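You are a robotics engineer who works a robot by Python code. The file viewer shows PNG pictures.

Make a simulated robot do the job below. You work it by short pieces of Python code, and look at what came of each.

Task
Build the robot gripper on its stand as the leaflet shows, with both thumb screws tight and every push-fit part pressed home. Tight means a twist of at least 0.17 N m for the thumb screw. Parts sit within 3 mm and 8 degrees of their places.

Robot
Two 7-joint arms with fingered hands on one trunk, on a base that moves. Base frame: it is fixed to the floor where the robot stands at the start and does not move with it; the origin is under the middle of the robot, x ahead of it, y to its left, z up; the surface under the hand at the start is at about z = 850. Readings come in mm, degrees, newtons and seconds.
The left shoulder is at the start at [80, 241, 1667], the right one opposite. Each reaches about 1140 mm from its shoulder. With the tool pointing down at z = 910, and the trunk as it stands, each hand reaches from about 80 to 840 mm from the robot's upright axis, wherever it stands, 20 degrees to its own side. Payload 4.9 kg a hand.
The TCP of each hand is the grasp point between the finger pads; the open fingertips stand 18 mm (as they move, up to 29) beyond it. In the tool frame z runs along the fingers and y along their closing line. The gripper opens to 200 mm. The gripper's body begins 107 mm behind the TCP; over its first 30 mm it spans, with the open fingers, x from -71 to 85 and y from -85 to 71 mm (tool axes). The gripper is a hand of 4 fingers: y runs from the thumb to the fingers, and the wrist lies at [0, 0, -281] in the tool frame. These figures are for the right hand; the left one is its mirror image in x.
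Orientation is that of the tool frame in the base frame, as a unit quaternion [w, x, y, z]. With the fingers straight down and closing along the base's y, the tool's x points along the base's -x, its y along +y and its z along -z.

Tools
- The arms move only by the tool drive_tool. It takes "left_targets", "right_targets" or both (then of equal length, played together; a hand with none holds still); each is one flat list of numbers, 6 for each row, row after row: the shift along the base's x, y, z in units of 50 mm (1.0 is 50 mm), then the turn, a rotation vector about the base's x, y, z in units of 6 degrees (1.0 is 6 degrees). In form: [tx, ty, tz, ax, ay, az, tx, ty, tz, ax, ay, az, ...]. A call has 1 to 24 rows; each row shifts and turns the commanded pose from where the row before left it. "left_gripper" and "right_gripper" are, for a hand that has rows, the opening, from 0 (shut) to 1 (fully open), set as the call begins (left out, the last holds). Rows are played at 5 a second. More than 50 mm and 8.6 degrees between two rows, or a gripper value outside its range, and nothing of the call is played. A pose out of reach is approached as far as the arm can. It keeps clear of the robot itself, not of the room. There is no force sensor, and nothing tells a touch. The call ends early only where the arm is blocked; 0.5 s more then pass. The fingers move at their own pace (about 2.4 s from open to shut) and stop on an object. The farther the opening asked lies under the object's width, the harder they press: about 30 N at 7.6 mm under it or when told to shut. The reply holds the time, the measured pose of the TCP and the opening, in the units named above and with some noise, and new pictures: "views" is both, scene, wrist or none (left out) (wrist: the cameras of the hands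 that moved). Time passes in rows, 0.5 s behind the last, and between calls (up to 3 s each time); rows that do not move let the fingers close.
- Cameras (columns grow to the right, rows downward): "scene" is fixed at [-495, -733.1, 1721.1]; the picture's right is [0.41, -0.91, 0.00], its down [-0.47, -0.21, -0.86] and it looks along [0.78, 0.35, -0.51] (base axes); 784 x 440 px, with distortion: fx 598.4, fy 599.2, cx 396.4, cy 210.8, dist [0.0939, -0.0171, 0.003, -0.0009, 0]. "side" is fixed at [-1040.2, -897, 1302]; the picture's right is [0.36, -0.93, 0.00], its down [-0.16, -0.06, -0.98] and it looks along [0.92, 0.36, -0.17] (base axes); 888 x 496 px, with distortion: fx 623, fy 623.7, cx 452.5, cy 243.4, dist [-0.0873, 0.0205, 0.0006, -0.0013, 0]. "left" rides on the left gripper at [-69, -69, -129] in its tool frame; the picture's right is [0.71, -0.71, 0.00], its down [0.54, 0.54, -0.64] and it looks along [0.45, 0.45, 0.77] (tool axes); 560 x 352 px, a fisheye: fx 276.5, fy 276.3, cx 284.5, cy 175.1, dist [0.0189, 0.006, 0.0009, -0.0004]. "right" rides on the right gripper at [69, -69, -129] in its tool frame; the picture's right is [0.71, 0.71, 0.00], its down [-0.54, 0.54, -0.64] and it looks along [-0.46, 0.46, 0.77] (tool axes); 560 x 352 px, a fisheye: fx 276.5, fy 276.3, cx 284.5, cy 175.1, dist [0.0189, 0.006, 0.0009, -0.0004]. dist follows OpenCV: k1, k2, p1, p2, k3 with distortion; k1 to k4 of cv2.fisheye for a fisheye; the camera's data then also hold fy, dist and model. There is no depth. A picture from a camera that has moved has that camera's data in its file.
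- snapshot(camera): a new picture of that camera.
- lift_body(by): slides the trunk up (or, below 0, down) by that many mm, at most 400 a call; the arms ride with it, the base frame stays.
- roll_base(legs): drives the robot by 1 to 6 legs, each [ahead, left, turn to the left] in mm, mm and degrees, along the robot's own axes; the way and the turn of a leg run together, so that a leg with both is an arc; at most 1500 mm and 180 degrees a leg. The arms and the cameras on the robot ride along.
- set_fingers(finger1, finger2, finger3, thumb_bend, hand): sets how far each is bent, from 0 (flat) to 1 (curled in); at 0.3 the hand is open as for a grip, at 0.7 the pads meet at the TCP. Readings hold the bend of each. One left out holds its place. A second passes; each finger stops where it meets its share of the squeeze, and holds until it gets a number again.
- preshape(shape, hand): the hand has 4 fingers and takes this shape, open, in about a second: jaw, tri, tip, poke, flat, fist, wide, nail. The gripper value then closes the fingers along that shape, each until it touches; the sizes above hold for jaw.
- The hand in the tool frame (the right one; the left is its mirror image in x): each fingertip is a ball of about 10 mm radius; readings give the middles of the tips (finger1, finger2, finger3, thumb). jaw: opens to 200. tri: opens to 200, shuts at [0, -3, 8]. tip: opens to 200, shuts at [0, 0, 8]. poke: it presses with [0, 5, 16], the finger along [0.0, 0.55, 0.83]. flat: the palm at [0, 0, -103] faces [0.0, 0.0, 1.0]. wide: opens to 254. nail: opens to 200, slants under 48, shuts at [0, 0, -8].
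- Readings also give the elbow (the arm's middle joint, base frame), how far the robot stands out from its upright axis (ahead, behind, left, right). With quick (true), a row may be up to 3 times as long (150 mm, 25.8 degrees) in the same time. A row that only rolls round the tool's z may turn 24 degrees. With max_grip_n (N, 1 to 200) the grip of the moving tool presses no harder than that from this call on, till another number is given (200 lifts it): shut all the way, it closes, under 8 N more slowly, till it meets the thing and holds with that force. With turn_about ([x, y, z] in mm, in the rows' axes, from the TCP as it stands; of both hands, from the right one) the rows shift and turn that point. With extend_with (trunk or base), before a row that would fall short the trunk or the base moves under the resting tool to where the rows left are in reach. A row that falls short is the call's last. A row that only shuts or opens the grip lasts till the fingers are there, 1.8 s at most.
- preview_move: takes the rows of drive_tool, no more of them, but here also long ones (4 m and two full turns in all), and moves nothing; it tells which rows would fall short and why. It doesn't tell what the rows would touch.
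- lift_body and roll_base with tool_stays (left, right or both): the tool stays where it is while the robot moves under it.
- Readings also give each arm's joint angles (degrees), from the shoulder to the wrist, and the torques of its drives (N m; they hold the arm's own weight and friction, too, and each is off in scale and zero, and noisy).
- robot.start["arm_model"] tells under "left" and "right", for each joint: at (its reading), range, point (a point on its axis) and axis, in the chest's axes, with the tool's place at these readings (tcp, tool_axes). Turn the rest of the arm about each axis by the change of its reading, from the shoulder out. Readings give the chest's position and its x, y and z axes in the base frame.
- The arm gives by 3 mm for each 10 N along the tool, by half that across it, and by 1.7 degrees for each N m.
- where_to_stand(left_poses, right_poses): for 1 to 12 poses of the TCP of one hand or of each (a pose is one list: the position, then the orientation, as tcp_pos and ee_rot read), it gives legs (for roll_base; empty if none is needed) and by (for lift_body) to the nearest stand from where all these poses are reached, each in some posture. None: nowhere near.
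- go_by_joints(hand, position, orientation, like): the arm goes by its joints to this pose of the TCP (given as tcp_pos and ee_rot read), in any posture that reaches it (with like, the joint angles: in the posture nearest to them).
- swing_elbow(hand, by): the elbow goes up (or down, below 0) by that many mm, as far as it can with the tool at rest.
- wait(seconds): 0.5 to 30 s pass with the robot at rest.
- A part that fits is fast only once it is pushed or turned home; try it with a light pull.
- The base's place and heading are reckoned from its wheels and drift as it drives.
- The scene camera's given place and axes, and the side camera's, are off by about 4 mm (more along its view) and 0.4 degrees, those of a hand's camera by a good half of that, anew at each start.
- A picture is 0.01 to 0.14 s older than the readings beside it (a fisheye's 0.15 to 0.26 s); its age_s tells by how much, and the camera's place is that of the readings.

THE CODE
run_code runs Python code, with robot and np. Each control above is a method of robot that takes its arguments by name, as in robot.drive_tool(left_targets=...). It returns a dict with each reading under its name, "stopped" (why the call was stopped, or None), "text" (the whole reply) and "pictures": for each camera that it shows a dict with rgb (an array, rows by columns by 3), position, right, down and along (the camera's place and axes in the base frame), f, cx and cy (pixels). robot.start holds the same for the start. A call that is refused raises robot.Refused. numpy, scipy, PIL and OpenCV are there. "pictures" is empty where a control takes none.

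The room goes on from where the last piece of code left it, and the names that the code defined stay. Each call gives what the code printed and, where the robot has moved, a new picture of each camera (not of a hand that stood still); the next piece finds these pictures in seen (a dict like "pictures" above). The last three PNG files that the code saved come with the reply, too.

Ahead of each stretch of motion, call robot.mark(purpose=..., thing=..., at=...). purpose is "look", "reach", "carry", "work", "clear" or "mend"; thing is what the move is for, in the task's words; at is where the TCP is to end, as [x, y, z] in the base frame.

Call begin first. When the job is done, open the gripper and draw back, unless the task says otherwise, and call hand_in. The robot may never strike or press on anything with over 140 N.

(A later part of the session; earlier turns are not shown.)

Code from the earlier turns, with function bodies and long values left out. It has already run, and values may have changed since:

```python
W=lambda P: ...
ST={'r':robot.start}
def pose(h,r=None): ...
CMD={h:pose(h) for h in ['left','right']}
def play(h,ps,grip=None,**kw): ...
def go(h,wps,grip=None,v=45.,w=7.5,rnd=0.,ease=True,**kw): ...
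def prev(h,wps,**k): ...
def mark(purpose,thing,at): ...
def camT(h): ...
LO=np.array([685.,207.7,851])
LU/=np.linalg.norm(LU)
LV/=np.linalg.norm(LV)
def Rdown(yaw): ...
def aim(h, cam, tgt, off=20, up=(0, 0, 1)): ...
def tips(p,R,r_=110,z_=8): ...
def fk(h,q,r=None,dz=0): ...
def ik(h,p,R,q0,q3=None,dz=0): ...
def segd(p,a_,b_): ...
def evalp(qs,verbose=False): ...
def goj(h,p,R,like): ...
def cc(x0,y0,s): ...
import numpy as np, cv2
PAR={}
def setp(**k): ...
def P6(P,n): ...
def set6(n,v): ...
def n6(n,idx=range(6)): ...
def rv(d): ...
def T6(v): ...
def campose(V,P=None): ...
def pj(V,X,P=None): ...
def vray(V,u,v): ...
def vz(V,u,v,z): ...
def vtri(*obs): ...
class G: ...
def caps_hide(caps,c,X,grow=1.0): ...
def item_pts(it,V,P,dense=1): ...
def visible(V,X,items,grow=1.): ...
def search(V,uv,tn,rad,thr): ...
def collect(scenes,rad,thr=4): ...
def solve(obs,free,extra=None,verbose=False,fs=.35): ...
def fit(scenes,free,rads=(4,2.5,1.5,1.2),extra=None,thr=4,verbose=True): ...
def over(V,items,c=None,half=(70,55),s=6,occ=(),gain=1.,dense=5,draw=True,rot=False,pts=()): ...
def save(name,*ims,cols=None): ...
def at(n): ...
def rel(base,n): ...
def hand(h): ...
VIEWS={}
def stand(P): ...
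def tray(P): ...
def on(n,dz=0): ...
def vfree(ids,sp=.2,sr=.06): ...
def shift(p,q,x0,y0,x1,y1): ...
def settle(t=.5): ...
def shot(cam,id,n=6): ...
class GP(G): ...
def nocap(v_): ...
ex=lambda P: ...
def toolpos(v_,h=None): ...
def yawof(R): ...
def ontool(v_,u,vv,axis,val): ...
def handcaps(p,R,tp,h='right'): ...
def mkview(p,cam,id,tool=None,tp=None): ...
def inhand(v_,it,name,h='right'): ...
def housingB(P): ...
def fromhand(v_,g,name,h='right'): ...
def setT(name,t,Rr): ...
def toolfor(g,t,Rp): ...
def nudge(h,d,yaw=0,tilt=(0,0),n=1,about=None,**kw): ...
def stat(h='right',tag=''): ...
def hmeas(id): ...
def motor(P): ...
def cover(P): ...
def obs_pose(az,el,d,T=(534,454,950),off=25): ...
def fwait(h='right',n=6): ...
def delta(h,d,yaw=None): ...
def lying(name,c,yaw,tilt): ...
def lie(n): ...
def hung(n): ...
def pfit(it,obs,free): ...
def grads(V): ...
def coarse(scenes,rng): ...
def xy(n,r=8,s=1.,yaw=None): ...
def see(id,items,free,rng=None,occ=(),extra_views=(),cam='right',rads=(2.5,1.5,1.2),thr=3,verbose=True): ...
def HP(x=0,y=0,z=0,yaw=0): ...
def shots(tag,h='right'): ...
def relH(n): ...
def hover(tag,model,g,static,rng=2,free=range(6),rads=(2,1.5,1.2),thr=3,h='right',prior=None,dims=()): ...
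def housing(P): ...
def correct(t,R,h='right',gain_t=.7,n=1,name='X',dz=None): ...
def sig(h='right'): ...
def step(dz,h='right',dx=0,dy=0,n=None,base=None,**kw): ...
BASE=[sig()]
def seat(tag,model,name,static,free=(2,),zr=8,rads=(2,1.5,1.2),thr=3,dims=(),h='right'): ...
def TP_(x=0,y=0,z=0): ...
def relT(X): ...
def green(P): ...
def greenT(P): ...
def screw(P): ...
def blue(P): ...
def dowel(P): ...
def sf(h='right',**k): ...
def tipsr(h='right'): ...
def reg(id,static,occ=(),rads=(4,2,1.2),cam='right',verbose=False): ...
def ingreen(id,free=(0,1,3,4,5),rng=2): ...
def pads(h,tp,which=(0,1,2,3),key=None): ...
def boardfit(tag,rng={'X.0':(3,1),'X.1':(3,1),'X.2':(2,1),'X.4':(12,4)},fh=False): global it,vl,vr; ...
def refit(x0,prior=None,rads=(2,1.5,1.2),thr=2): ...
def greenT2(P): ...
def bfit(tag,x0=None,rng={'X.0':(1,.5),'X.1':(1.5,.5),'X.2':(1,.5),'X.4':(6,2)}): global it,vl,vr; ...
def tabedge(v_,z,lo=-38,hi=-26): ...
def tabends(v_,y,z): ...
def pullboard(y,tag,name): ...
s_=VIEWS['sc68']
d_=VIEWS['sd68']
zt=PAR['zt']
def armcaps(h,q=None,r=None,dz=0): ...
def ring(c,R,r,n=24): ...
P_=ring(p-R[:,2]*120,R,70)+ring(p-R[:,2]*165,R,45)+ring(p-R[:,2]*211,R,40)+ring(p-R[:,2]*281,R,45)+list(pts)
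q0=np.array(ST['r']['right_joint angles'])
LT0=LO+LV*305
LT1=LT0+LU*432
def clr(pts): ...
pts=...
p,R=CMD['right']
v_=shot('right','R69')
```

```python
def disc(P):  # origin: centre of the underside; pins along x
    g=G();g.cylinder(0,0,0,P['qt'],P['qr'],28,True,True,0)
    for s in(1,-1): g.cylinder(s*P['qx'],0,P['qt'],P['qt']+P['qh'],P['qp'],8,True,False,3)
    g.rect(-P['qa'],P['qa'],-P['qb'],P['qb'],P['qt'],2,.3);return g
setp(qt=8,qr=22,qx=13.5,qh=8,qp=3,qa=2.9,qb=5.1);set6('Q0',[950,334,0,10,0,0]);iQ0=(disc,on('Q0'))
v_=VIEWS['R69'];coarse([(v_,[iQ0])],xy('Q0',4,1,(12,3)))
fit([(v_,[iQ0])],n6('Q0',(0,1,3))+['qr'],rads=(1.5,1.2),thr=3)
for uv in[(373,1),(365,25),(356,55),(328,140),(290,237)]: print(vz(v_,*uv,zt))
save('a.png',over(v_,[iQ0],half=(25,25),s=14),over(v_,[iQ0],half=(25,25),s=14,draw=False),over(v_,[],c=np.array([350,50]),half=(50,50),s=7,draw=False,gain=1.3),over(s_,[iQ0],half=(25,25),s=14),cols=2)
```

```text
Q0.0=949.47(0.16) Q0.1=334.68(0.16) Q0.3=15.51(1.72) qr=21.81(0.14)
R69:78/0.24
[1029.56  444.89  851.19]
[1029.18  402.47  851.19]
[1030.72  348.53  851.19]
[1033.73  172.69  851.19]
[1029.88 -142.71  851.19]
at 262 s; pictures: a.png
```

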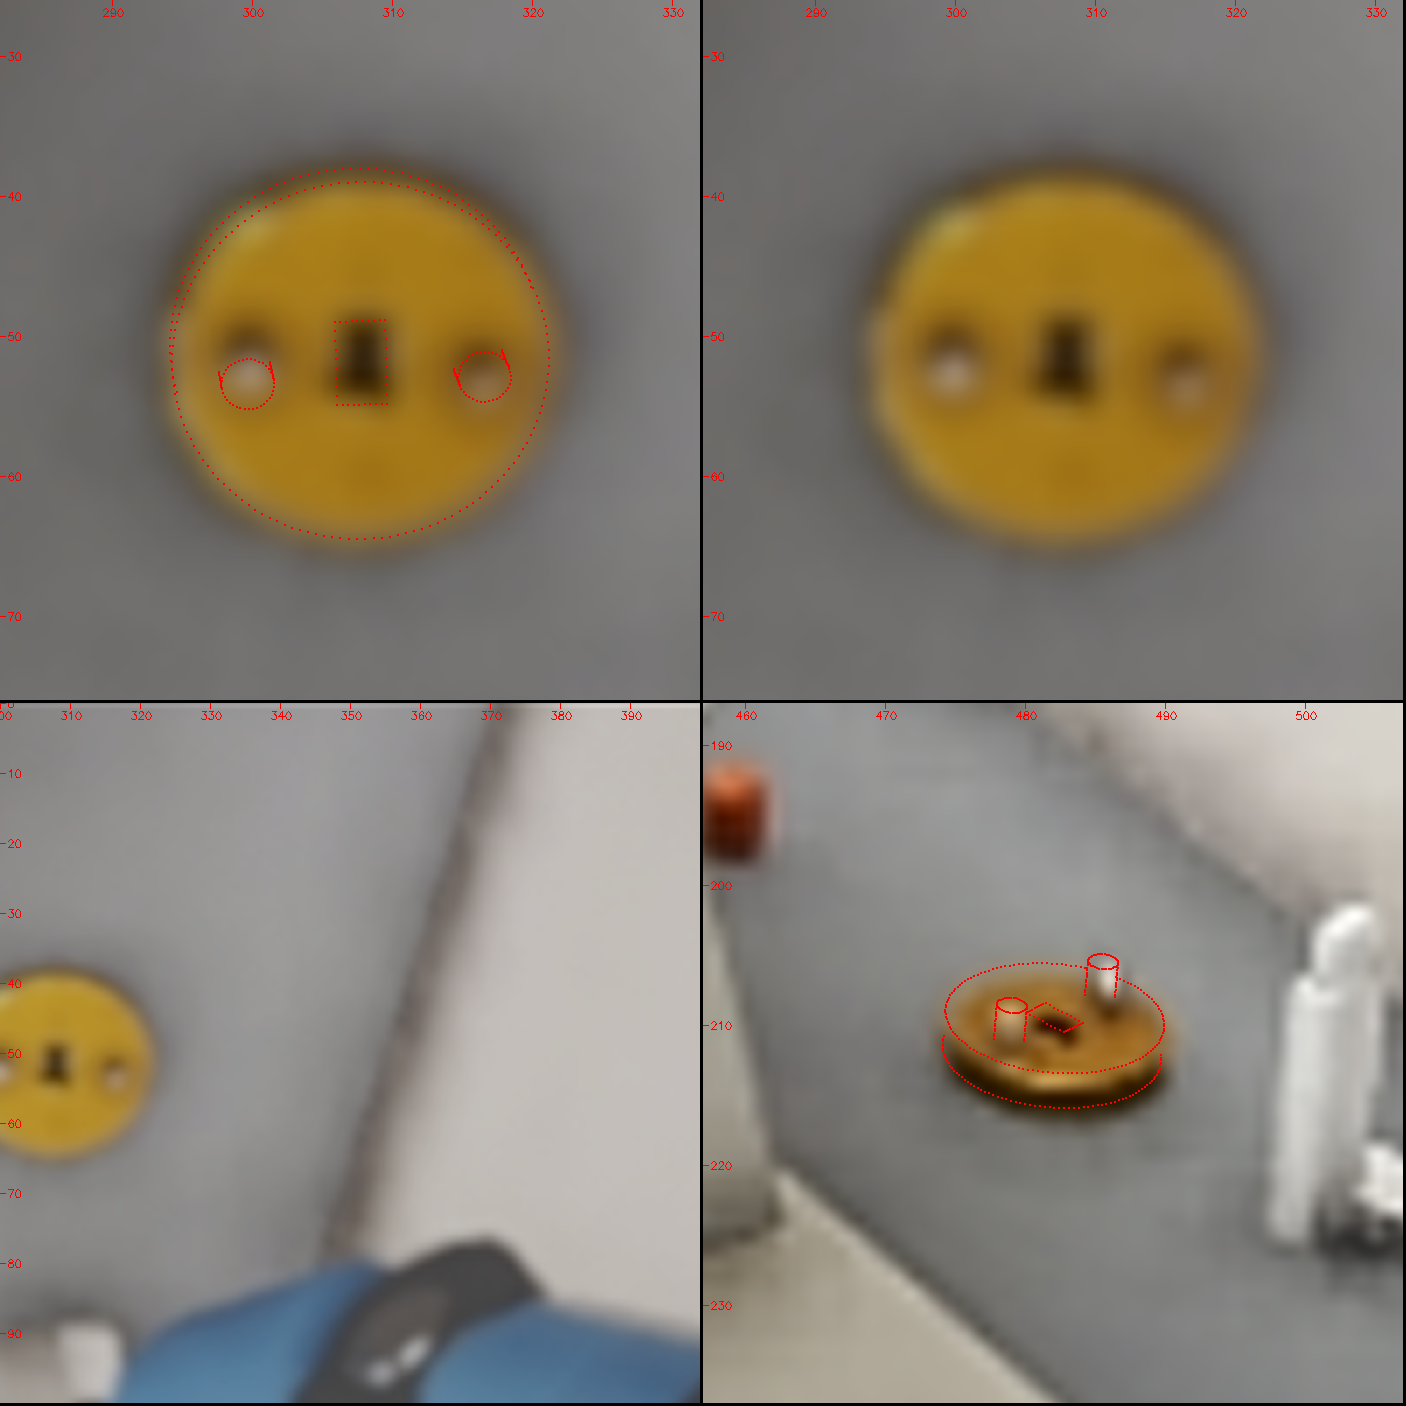

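```python
go('right',[([935,338,1160],Rdown(-35)),([945,335,1098],Rdown(-35))],v=35,rnd=.7)
def body(by,stays='left'):
    a_={h:pose(h)[0] for h in CMD}
    r=robot.lift_body(by=by,tool_stays=stays) if stays else robot.lift_body(by=by);ST['r']=r
    print(r['stopped'],r['chest position'],{h:(pose(h)[0]-a_[h]).round(1) for h in CMD})
    for h in CMD:
        if h!=stays and stays!='both': CMD[h]=(CMD[h][0]+[0,0,by],CMD[h][1])
    return r
r=body(-165);settle();stat();stat('left');print(ST['r']['right_joint angles'],W(ST['r']['right_elbow']),W(ST['r']['left_elbow']))
v_=shot('right','R70');PAR['Q0.3']=10.;coarse([(v_,[iQ0])],xy('Q0',5,1,(6,3)))
fit([(v_,[iQ0])],n6('Q0',(0,1,3))+['qr','qx','qp','qa','qb'],rads=(2,1.5,1.2),thr=3)
save('a.png',over(v_,[iQ0],half=(50,50),s=8),over(v_,[iQ0],half=(50,50),s=8,draw=False))
```

```text
None [304.1, 138.9, 1500.9] {'left': array([0.2, 1.2, 2.2]), 'right': array([   0.2,    0.2, -164.1])}
 t 267.3 cmd [945. 335. 933.] err [-1.01  1.13  0.1 ] rot [-0.3  0.2  0.3] gap 58.2 tq [ 0.47 42.33  6.34  5.62 -0.26 -0.13 -0.31]
 t 267.3 cmd [ 610.28  602.6  1084.99] err [ 0.75 -1.9   0.31] rot [-0.3  0.2 -0.1] gap 0.0 tq [  0.42 -22.29   9.53   6.64   1.49  -0.31   0.03]
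[-5.6, 53.2, -43.9, 45.2, 33.6, -89.2, 69.3] [ 585.48  121.19 1257.1 ] [ 306.9   906.05 1260.7 ]
Q0.0=949.70(0.09) Q0.1=335.83(0.09) Q0.3=2.21(1.21) qr=21.78(0.07) qx=13.23(0.15) qp=2.55(0.12) qa=2.76(0.21) qb=4.93(0.20)
R70:66/0.19
at 267 s; pictures: scene, right, side, a.png
```

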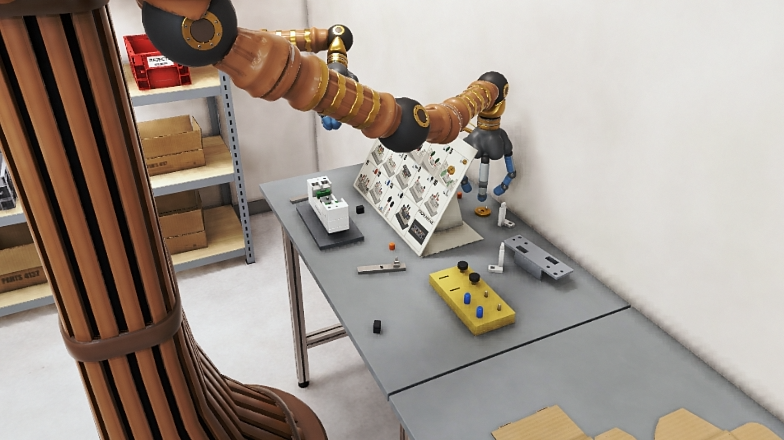

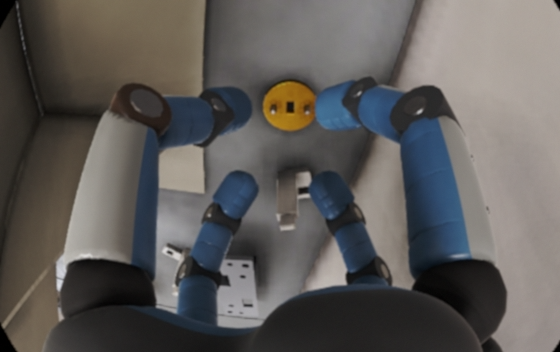

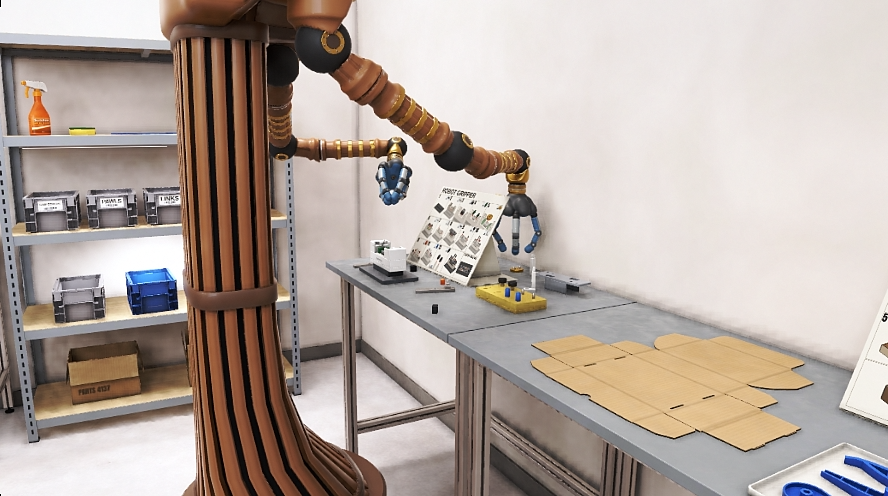

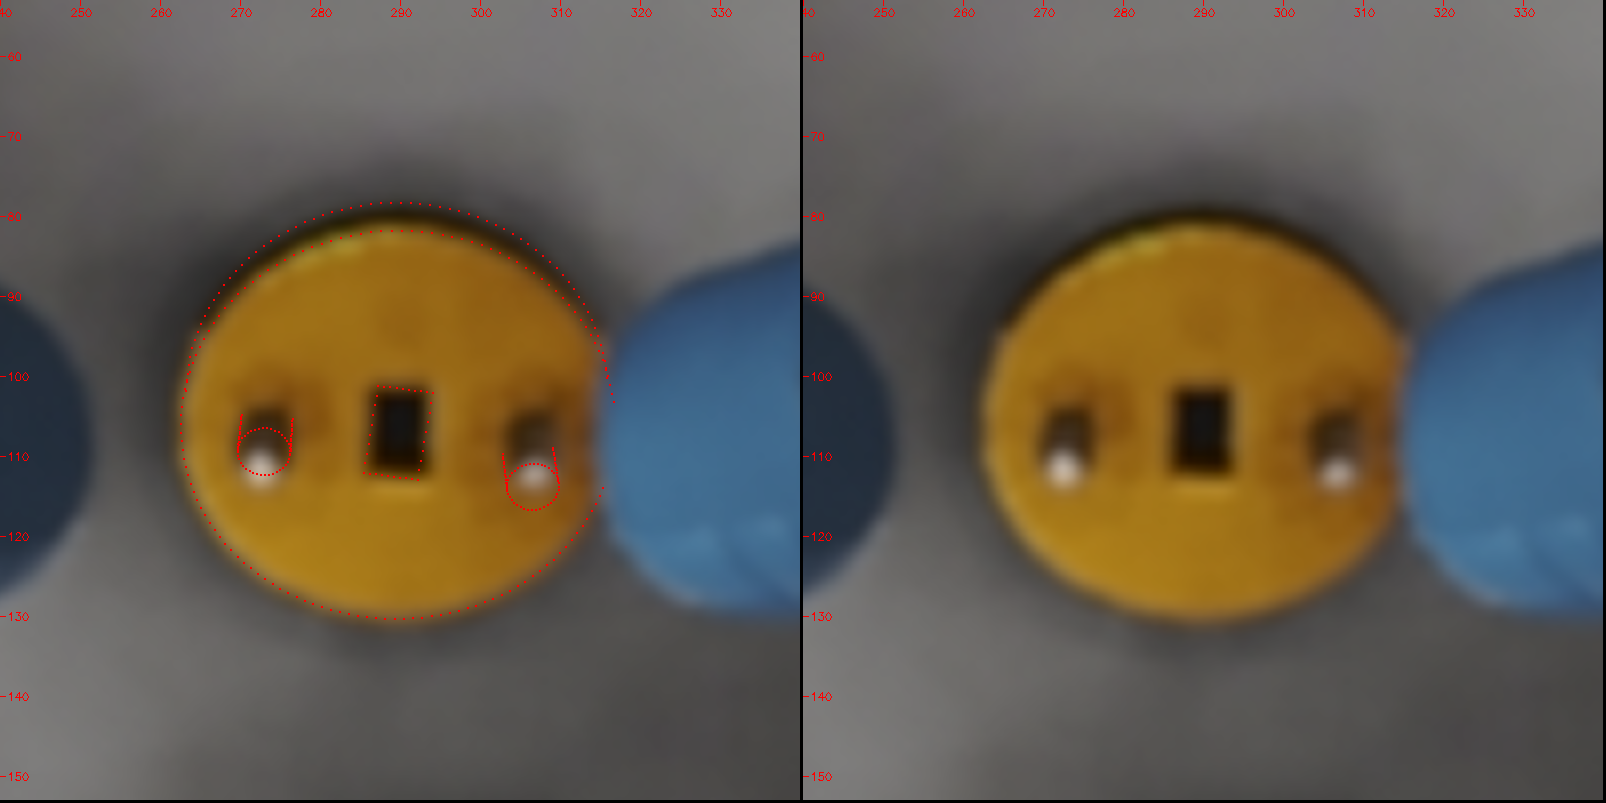

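```python
def disc(P):  # origin: centre of the underside; pins along x
    g=G();g.cylinder(0,0,0,P['qt'],P['qr'],28,True,True,0)
    for s in(1,-1):
        g.cylinder(s*P['qx'],0,P['qt'],P['qt']+P['qh']-2.5,P['qp'],8,False,True,3);g.circ(s*P['qx'],0,P['qt']+P['qh'],P['qp2'],8)
    g.rect(-P['qa'],P['qa'],-P['qb'],P['qb'],P['qt'],3,.25);return g
setp(qp2=1.6,qh=8.,qt=7.5);PAR['Q0.3']=9.;iQ0=(disc,on('Q0'))
fit([(v_,[iQ0])],n6('Q0',(0,1,3))+['qr','qx','qp','qa','qb','qh','qp2','qt'],rads=(1.5,1.2,1.2),thr=3)
for uv in[(414,2),(402,45),(390,78),(352,180),(330,240),(308,280)]: print(vz(v_,*uv,zt))
save('a.png',over(v_,[iQ0],half=(40,40),s=10),over(v_,[],c=np.array([360,150]),half=(80,140),s=3,draw=False,gain=1.3),over(v_,[],c=np.array([300,200]),half=(40,40),s=10,draw=False))
prev('right',[([949,335.5,868],Rdown(-36))],v=20)
```

```text
Q0.0=949.85(0.08) Q0.1=335.25(0.23) Q0.3=9.51(0.50) qr=21.99(0.12) qx=13.36(0.09) qp=2.66(0.09) qa=2.84(0.15) qb=4.94(0.16) qh=8.79(0.33) qp2=1.37(0.10) qt=6.61(0.53)
R70:86/0.11
[1024.24  441.28  851.19]
[1026.04  405.47  851.19]
[1025.84  376.02  851.19]
[1028.61  264.66  851.19]
[1035.68  163.38  851.19]
[1033.7    56.    851.19]
every row is in reach
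right fingertips at the last pose, as now bent (base frame): [[980.0, -342.0, 860.0], [952.0, -388.0, 860.0], [906.0, -361.0, 860.0], [933.0, -314.0, 860.0]]
at 267 s; pictures: scene, side
```

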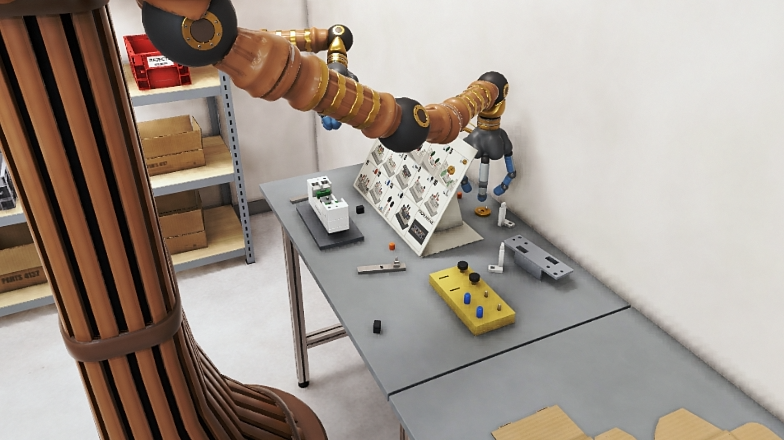

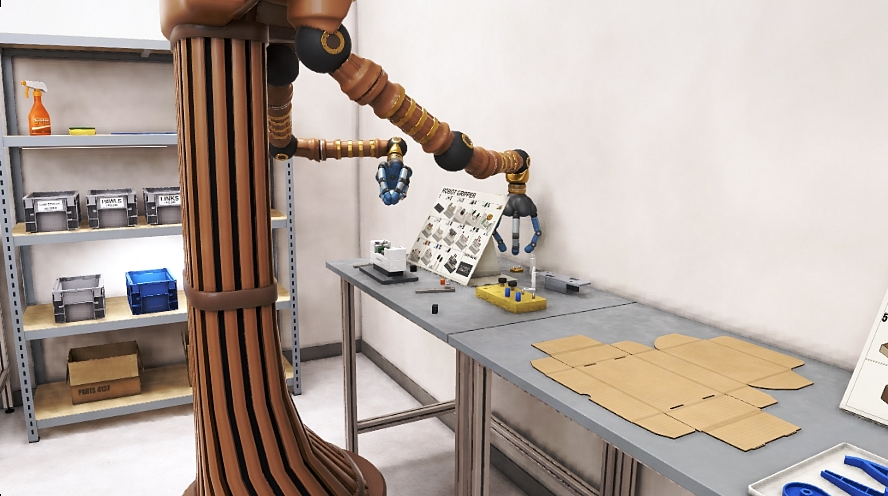

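```python
p,Rt=toolpos(VIEWS['R70']);off=p-CMD['right'][0];print(off)
tg=np.array([949.3,335.25,872])-off*[1,1,0]
go('right',[(tg+[0,0,25],Rdown(-35.6)),(tg,Rdown(-35.6))],v=18,rnd=.5);BASE[0]=sig()
step(-3,n=1);step(-2,n=1);tipsr();stat();print(ST['r']['right_joint angles'],W(ST['r']['right_elbow']),ST['r']['chest position'])
v_=shot('right','R71');fit([(v_,[iQ0])],vfree(['R71'],1.5,.1),rads=(3,1.5,1.2),thr=3,verbose=False);p,Rt=toolpos(v_);print('tool',p,yawof(Rt),P6(PAR,'Q0'))
d2=shot('side','sd71',6)
save('a.png',over(v_,[iQ0],half=(70,60),s=6),over(d2,[],c=np.array([510,225]),half=(60,60),s=6,draw=False))
```

```text
[-0.38  1.24 -1.25]
cmdz 869.0 z 869.8 yield 0.9 F 2.3 gap 58.2 xyerr [-1.76  1.63] tips [ 0.  37.7  9.1] [  0.2 -39.1   8.3]
cmdz 867.0 z 868.7 yield 1.8 F 2.6 gap 58.2 xyerr [-1.22  1.3 ] tips [ 0.  37.7  9.1] [ -0.2 -38.7   8.7]
[[38.0, -0.1, 8.1], [0.0, 37.7, 9.1], [-36.7, 0.3, 7.7], [-0.2, -38.7, 8.7]] [0.59, 0.59, 0.59, 0.58] 58.2
 t 270.2 cmd [949.68 334.01 867.  ] err [-1.22  1.3   1.7 ] rot [-0.3  0.2 -0. ] gap 58.2 tq [ 0.08 40.6   5.17  4.89 -0.19  0.14 -0.24]
[-11.4, 55.4, -41.9, 28.2, 34.2, -77.8, 65.5] [ 590.32  156.33 1273.6 ] [303.7, 139.1, 1501.2]
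tool [948.42 334.96 867.57] -35.6682900687885 [949.85 335.25   0.     9.51   0.     0.  ]
at 270 s; pictures: scene, right, side, a.png
```

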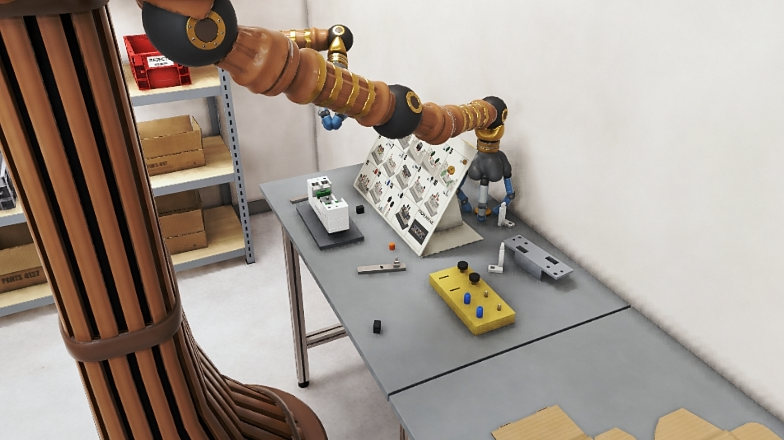

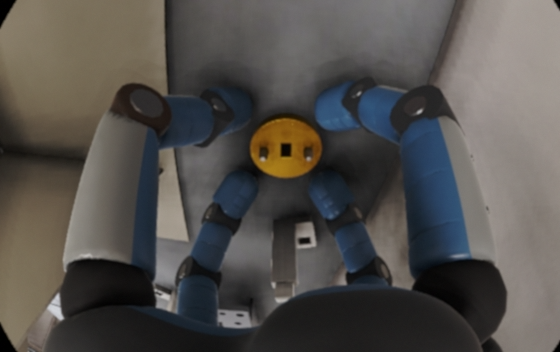

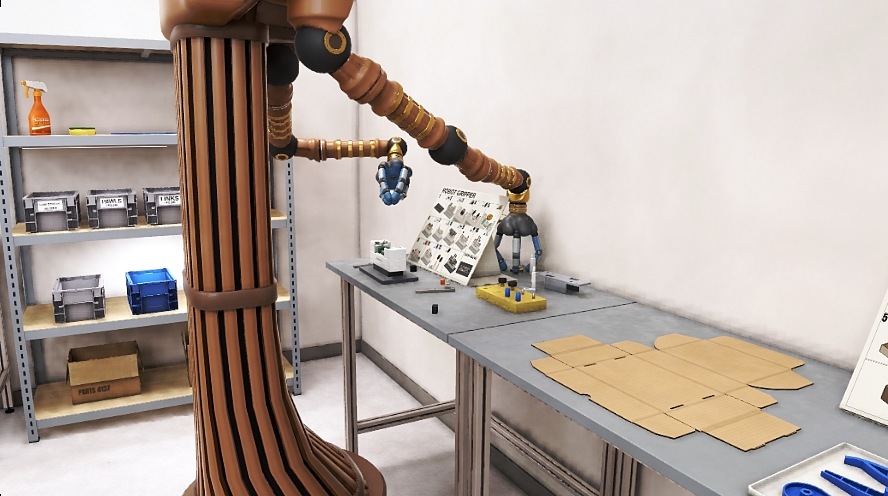

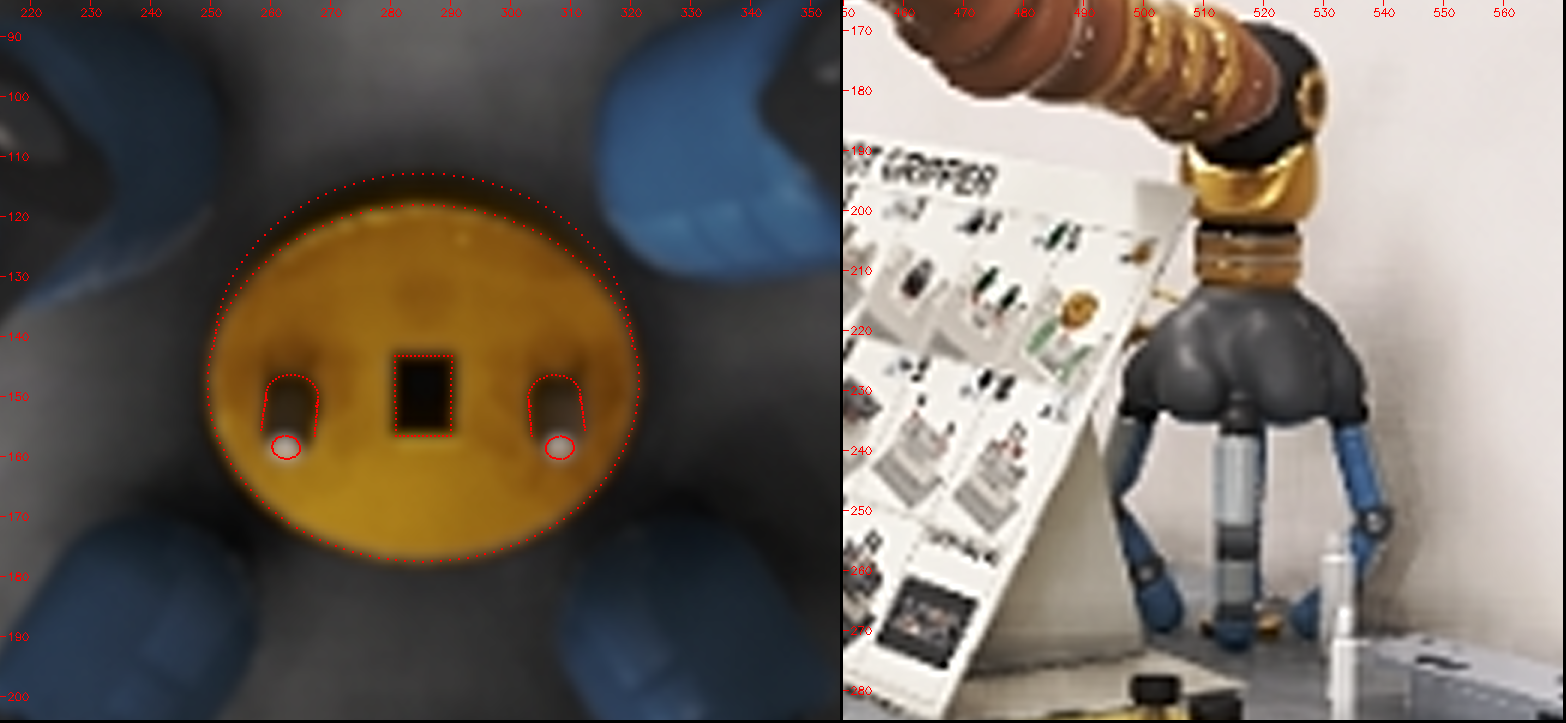

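```python
p,R=CMD['right']
play('right',[(p+[.8,0,.5],R)]*2,grip=0,max_grip_n=8);fwait();tipsr()
mark('carry','crank disc',HP(0,0,66)[0])
play('right',[(p+[0,0,6],R),(p+[-1,0,14],R),(p+[-3,0,22],R)]);settle();tipsr();stat()
v_=shot('right','R72');set6('gQ',[0,0,-16.4,45.2,0,0]);fromhand(v_,'gQ','X');iXq=(disc,at('X'))
coarse([(v_,[iXq])],xy('X',4,1,(6,3)));fit([(v_,[iXq])],n6('X'),rads=(2,1.5,1.2),thr=3);inhand(v_,iXq,'gQ')
d2=shot('side','sd72',6)
save('a.png',over(v_,[iXq],half=(70,60),s=6),over(d2,[iXq],c=np.array([515,255]),half=(30,30),s=12,draw=False))
```

```text
[[27.0, -0.5, 7.0], [0.3, 30.3, 8.6], [-29.0, 0.2, 8.1], [0.2, -25.9, 8.8]] [0.63, 0.62, 0.62, 0.63] 38.3
[[12.2, 0.5, 10.6], [0.4, 13.3, 10.1], [-11.7, 0.1, 10.6], [-0.2, -10.6, 9.8]] [0.68, 0.68, 0.68, 0.7] 0.1
 t 274.9 cmd [946.68 334.01 889.  ] err [-1.99  2.05  0.  ] rot [-0.3  0.2 -0. ] gap 0.1 tq [ 0.76 42.61  5.88  5.36 -0.27 -0.09 -0.25]
X.0=945.13(1.32) X.1=349.46(2.40) X.2=892.28(3.98) X.3=23.39(8.08) X.4=-2.04(4.28) X.5=-12.64(8.20)
R72:11/0.10
gQ [ -9.2    9.95   5.3   59.1    5.96 -11.41]
at 275 s; pictures: scene, right, side, a.png
```

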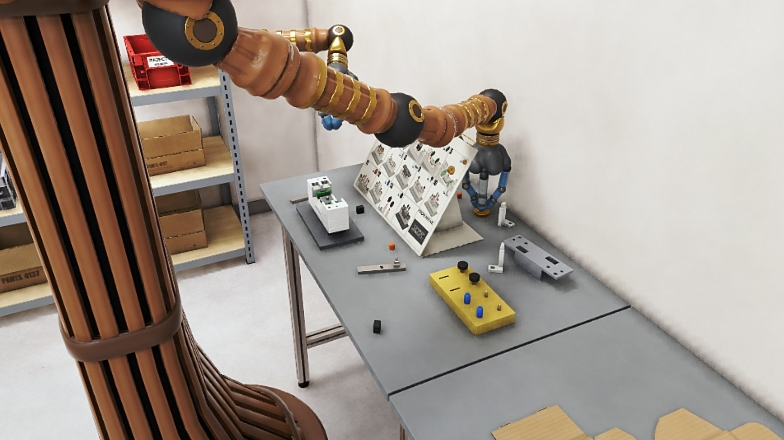

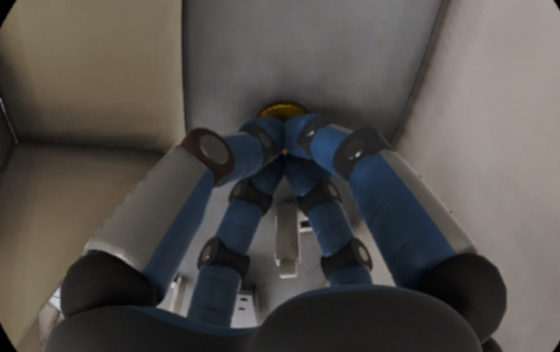

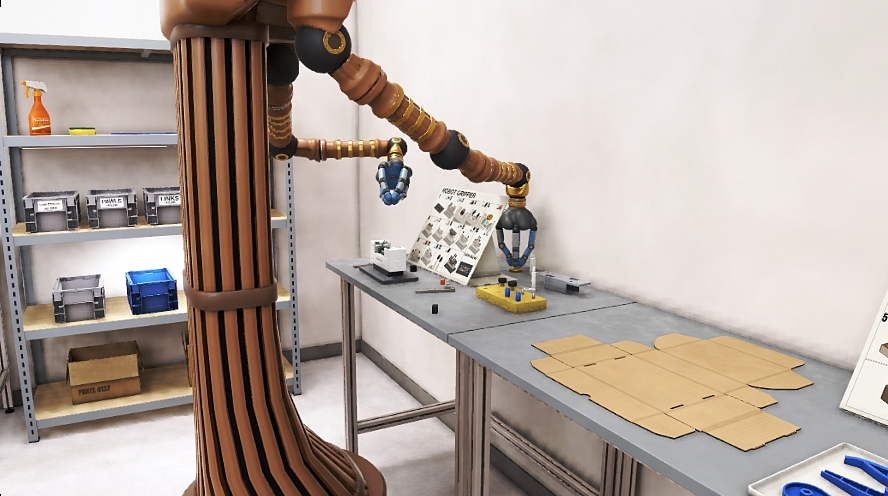

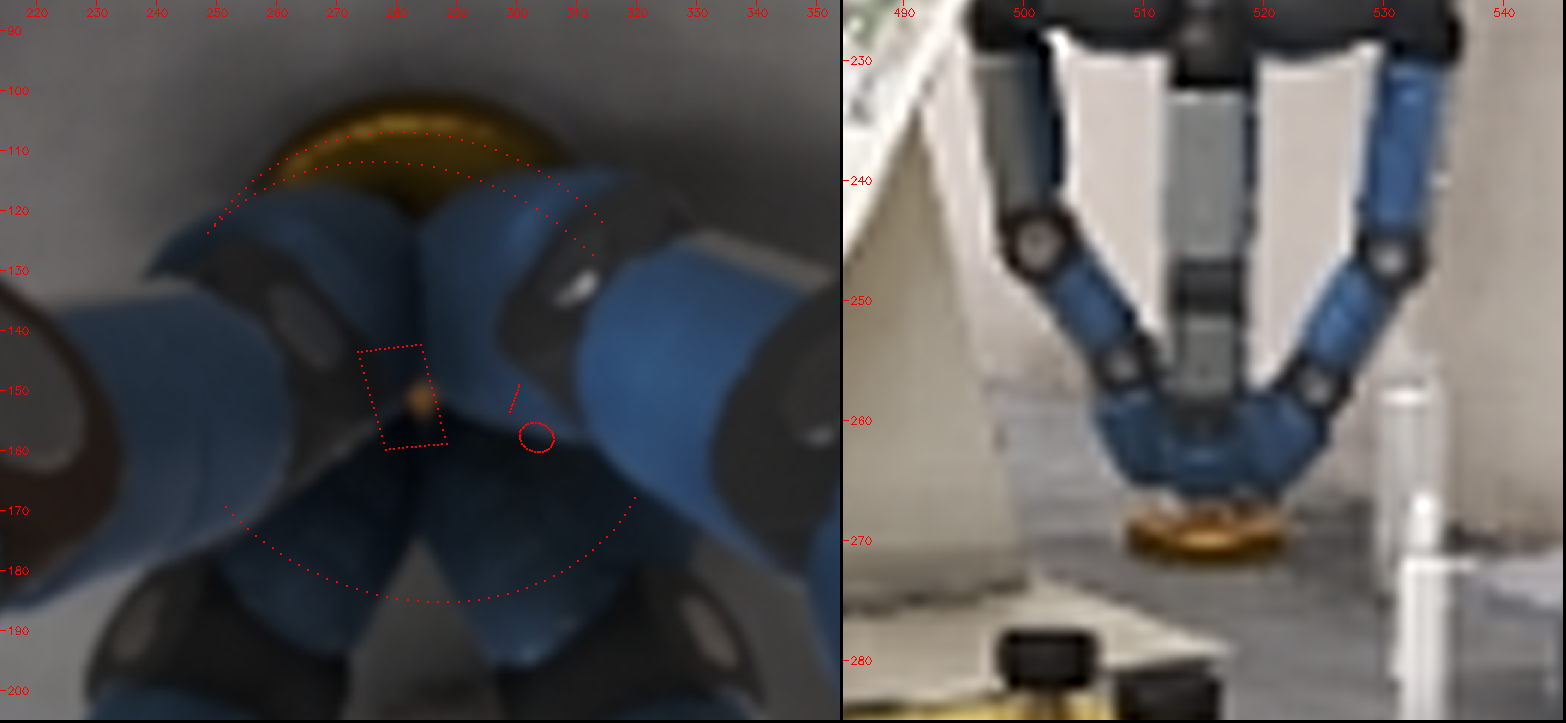

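```python
p,R=CMD['right'];mark('mend','crank disc',[949,335,869])
play('right',[(p+[2,0,0],R)]*2,grip=58/200,max_grip_n=200);fwait();tipsr()
v_=shot('right','R73');coarse([(v_,[iQ0])],xy('Q0',5,1,(9,3)));fit([(v_,[iQ0])],n6('Q0',(0,1,3)),rads=(2,1.5,1.2),thr=3)
w_=VIEWS['R71']
for uv in[(165,5),(167,90),(178,170),(187,238)]: print('sheet edge',vz(w_,*uv,zt+1))
w_=VIEWS['R70']
for uv in[(205,5),(205,80),(204,191),(160,189)]: print('sheet edge',vz(w_,*uv,zt+1))
for uv in[(45,114),(100,113)]: print('gusset',vz(w_,*uv,zt+2))
save('a.png',over(v_,[iQ0],half=(70,60),s=6),over(VIEWS['R71'],[],c=np.array([170,150]),half=(120,120),s=3,draw=False,gain=1.6))
```

```text
[[38.7, -0.1, 8.2], [0.0, 37.6, 7.9], [-39.8, 0.7, 7.8], [0.1, -38.6, 8.7]] [0.58, 0.59, 0.58, 0.58] 57.9
Q0.0=947.00(0.05) Q0.1=335.32(0.06) Q0.3=9.42(0.48)
R73:85/0.13
sheet edge [874.31 412.63 852.19]
sheet edge [875.05 363.18 852.19]
sheet edge [878.5  302.91 852.19]
sheet edge [878.44 223.14 852.19]
sheet edge [874.42 406.15 852.19]
sheet edge [878.61 345.9  852.19]
sheet edge [879.04 222.1  852.19]
sheet edge [827.92 214.79 852.19]
gusset [694.59 297.17 853.19]
gusset [772.46 304.2  853.19]
at 277 s; pictures: scene, right, side, a.png
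```

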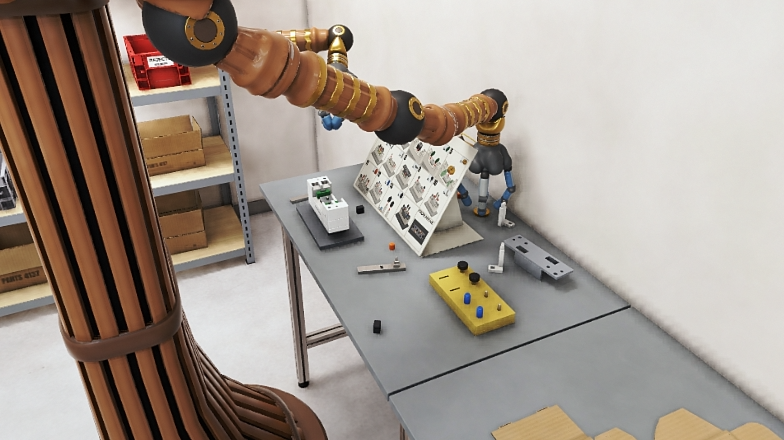

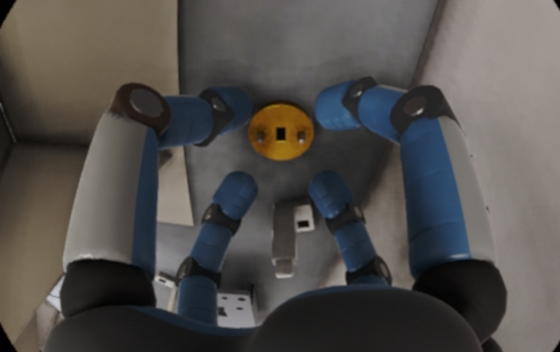

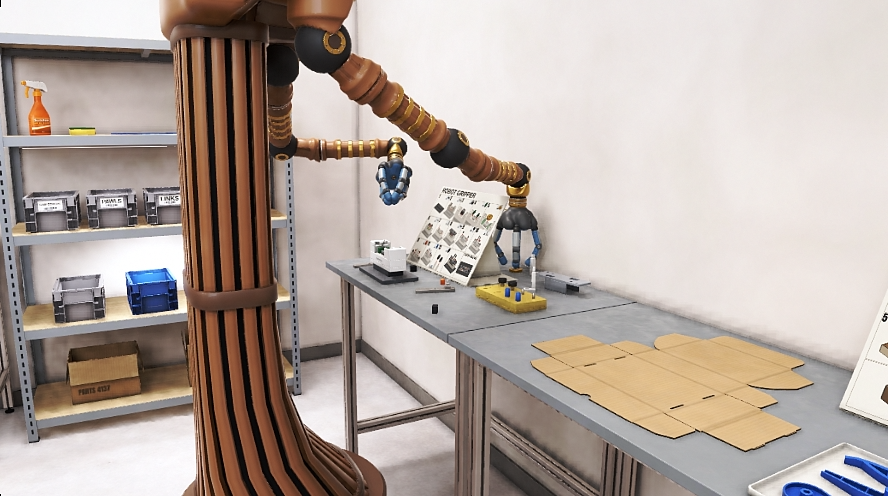

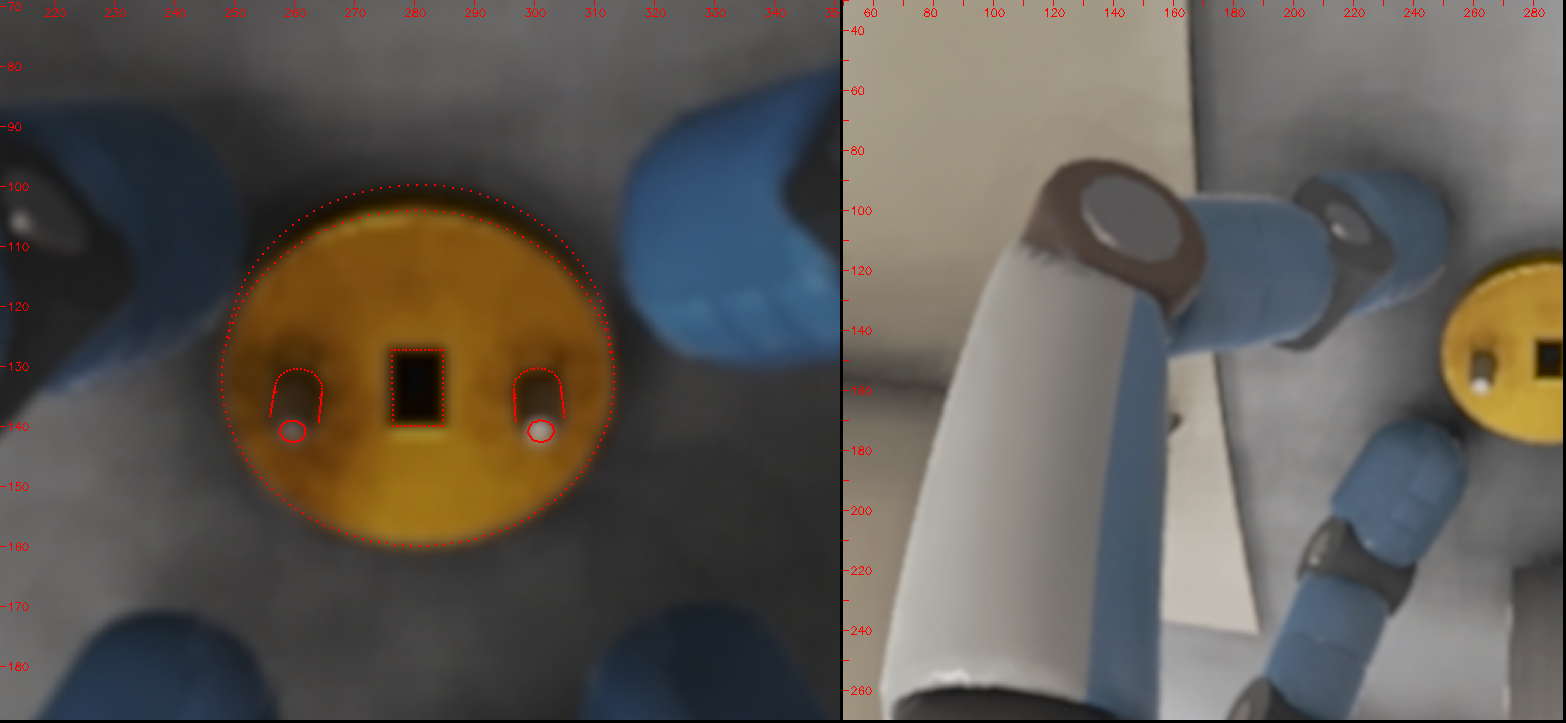

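```python
q0=np.array(ST['r']['right_joint angles']);print(q0,ST['r']['chest position'])
for P_,dz in[([947,335,868.],0),([924,352,868.],0),([924,352,868.],15),([924,352,855.],0),([924,352,855.],15)]:
    for q3 in(-42,):
        q,e=ik('right',np.array(P_),Rdown(-40),q0,q3,dz);p,R,pts=fk('right',q,dz=dz)
        print(P_,dz,q3,q.round(),'err %.1f'%e,'elbow',pts[3].round(),'clear %.0f'%clr(pts))
```

```text
[ -9.3  54.2 -42.1  34.6  33.1 -81.9  67.2] [304.1, 139.0, 1501.2]
[947, 335, 868.0] 0 -42 [-12.  56. -42.  26.  35. -77.  69.] err 0.0 elbow [ 591.  166. 1278.] clear 26
[924, 352, 868.0] 0 -42 [-10.  52. -42.  37.  32. -81.  73.] err 0.0 elbow [ 575.  151. 1248.] clear 13
[924, 352, 868.0] 15 -42 [-11.  52. -42.  32.  33. -78.  72.] err 0.0 elbow [ 576.  160. 1267.] clear 17
[924, 352, 855.0] 0 -42 [-11.  52. -42.  33.  33. -79.  72.] err 0.0 elbow [ 576.  158. 1252.] clear 4
[924, 352, 855.0] 15 -42 [-13.  53. -42.  28.  34. -75.  71.] err 0.0 elbow [ 578.  170. 1274.] clear 9
at 277 s; pictures: none, as the robot has not moved
```

```python
p,Rt=toolpos(VIEWS['R73']);off=p-CMD['right'][0];print(off)
tg=np.array([947,335.3,867.8])-off*[1,1,0]
go('right',[(tg,Rdown(-35.6))],v=12,ease=False)
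play('right',[CMD['right']]*2,grip=41/200,max_grip_n=4);fwait();tipsr()
mark('mend','crank disc',[924,352,868])
go('right',[(tg+[-23.5,16.5,0],Rdown(-45))],v=9,w=4)
play('right',[CMD['right']]*2,grip=56/200,max_grip_n=200);settle();tipsr();stat()
v_=shot('right','R74');set6('Q0',[924,352,0,0,0,0]);coarse([(v_,[iQ0])],xy('Q0',5,1,(9,3)));fit([(v_,[iQ0])],n6('Q0',(0,1,3)),rads=(2,1.5,1.2),thr=3)
save('a.png',over(v_,[iQ0],half=(70,60),s=6));print(ST['r']['right_joint angles'],W(ST['r']['right_elbow']))
```

```text
[-0.01  2.1  -1.34]
[[28.1, -0.1, 7.9], [0.6, 28.7, 7.0], [-29.8, 0.2, 6.5], [0.5, -30.0, 6.9]] [0.63, 0.63, 0.62, 0.61] 43.2
[[38.6, 0.1, 8.0], [0.3, 37.7, 7.6], [-39.6, -0.1, 7.7], [-0.4, -37.3, 7.5]] [0.59, 0.59, 0.58, 0.59] 56.5
 t 282.7 cmd [923.51 349.7  867.8 ] err [0.85 2.98 0.7 ] rot [-0.2 -0.2  0.2] gap 56.5 tq [ 1.16 38.4   5.35  5.18 -0.32 -0.09 -0.26]
Q0.0=922.86(0.05) Q0.1=350.53(0.06) Q0.3=0.19(0.40)
R74:88/0.27
[-9.4, 50.3, -41.2, 39.6, 30.5, -82.7, 78.8] [ 570.35  140.61 1239.4 ]
at 283 s; pictures: scene, right, side, a.png
```

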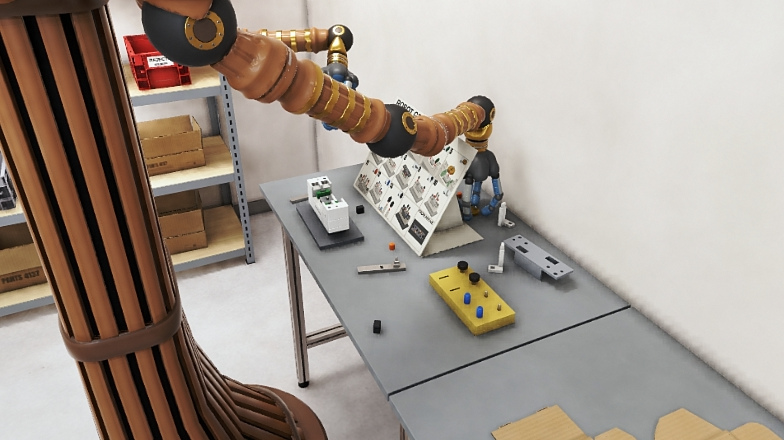

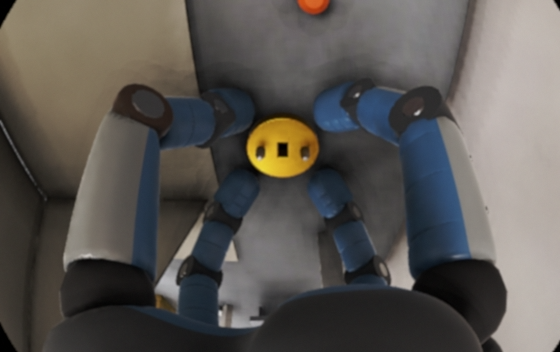

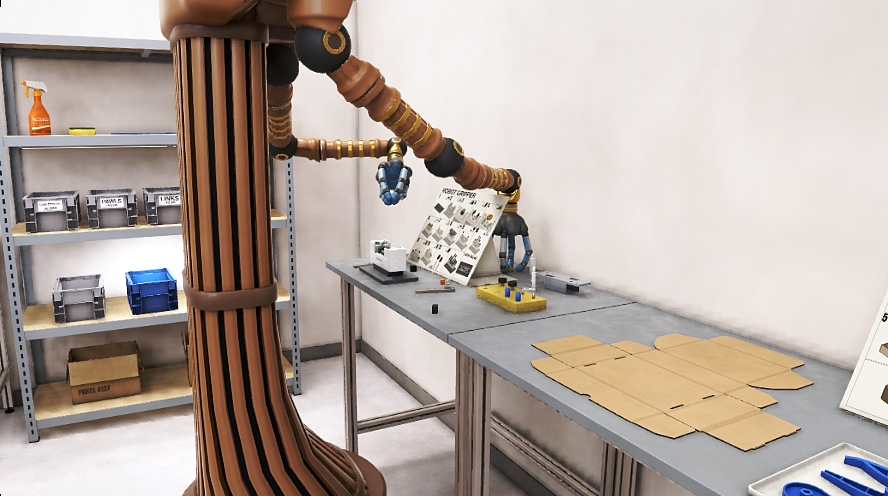

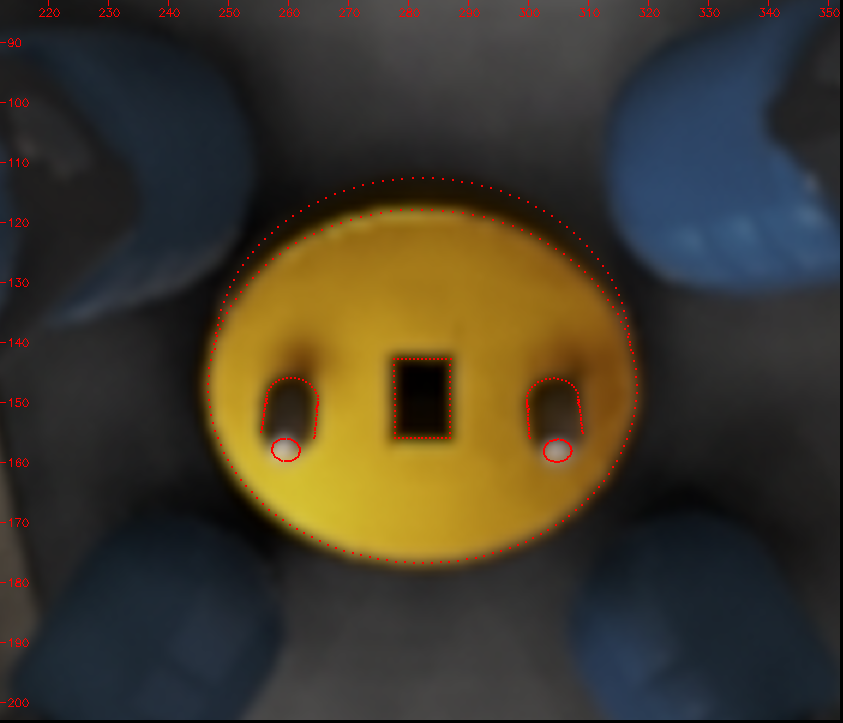

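```python
mark('mend','crank disc',[885,350,1160])
p,R=CMD['right']
go('right',[([927,350,920],Rdown(-45)),([927,350,1150],Rdown(-40)),([890,350,1162],Rdown(-25))],v=42,rnd=.6)
ST['r']=robot.preshape(shape='nail',hand='right');tipsr()
play('right',[CMD['right']]*2,grip=48/200);fwait();tipsr();stat()
v_=shot('right','R75');d2=shot('side','sd75',8);s2=shot('scene','sc75',8);p,R=pose('right')
save('a.png',over(v_,[],c=np.array([280,170]),half=(130,110),s=4,draw=False,gain=1.4),over(d2,[],c=p+[0,0,50],half=(45,45),s=9,draw=False))
save('b.png',over(s2,[],c=p+[0,0,50],half=(60,55),s=9,draw=False))
```

```text
[[143.0, 0.9, -11.0], [-0.2, 108.2, 8.7], [-139.8, 0.3, -7.3], [0.0, -109.0, 8.6]] [0.0, 0.3, 0.0, 0.32] 193.0
[[146.4, 0.3, -13.2], [0.4, 33.2, -8.3], [-146.6, 0.3, -14.0], [-0.8, -34.0, -7.4]] [0.0, 0.65, 0.0, 0.55] 48.3
 t 291.3 cmd [ 890.  350. 1162.] err [-1.6   2.13  0.2 ] rot [-0.1  0.1  0.1] gap 48.3 tq [ 0.61 40.45  9.26  4.58 -0.26 -0.19 -0.26]
at 291 s; pictures: scene, right, side, a.png, b.png
```

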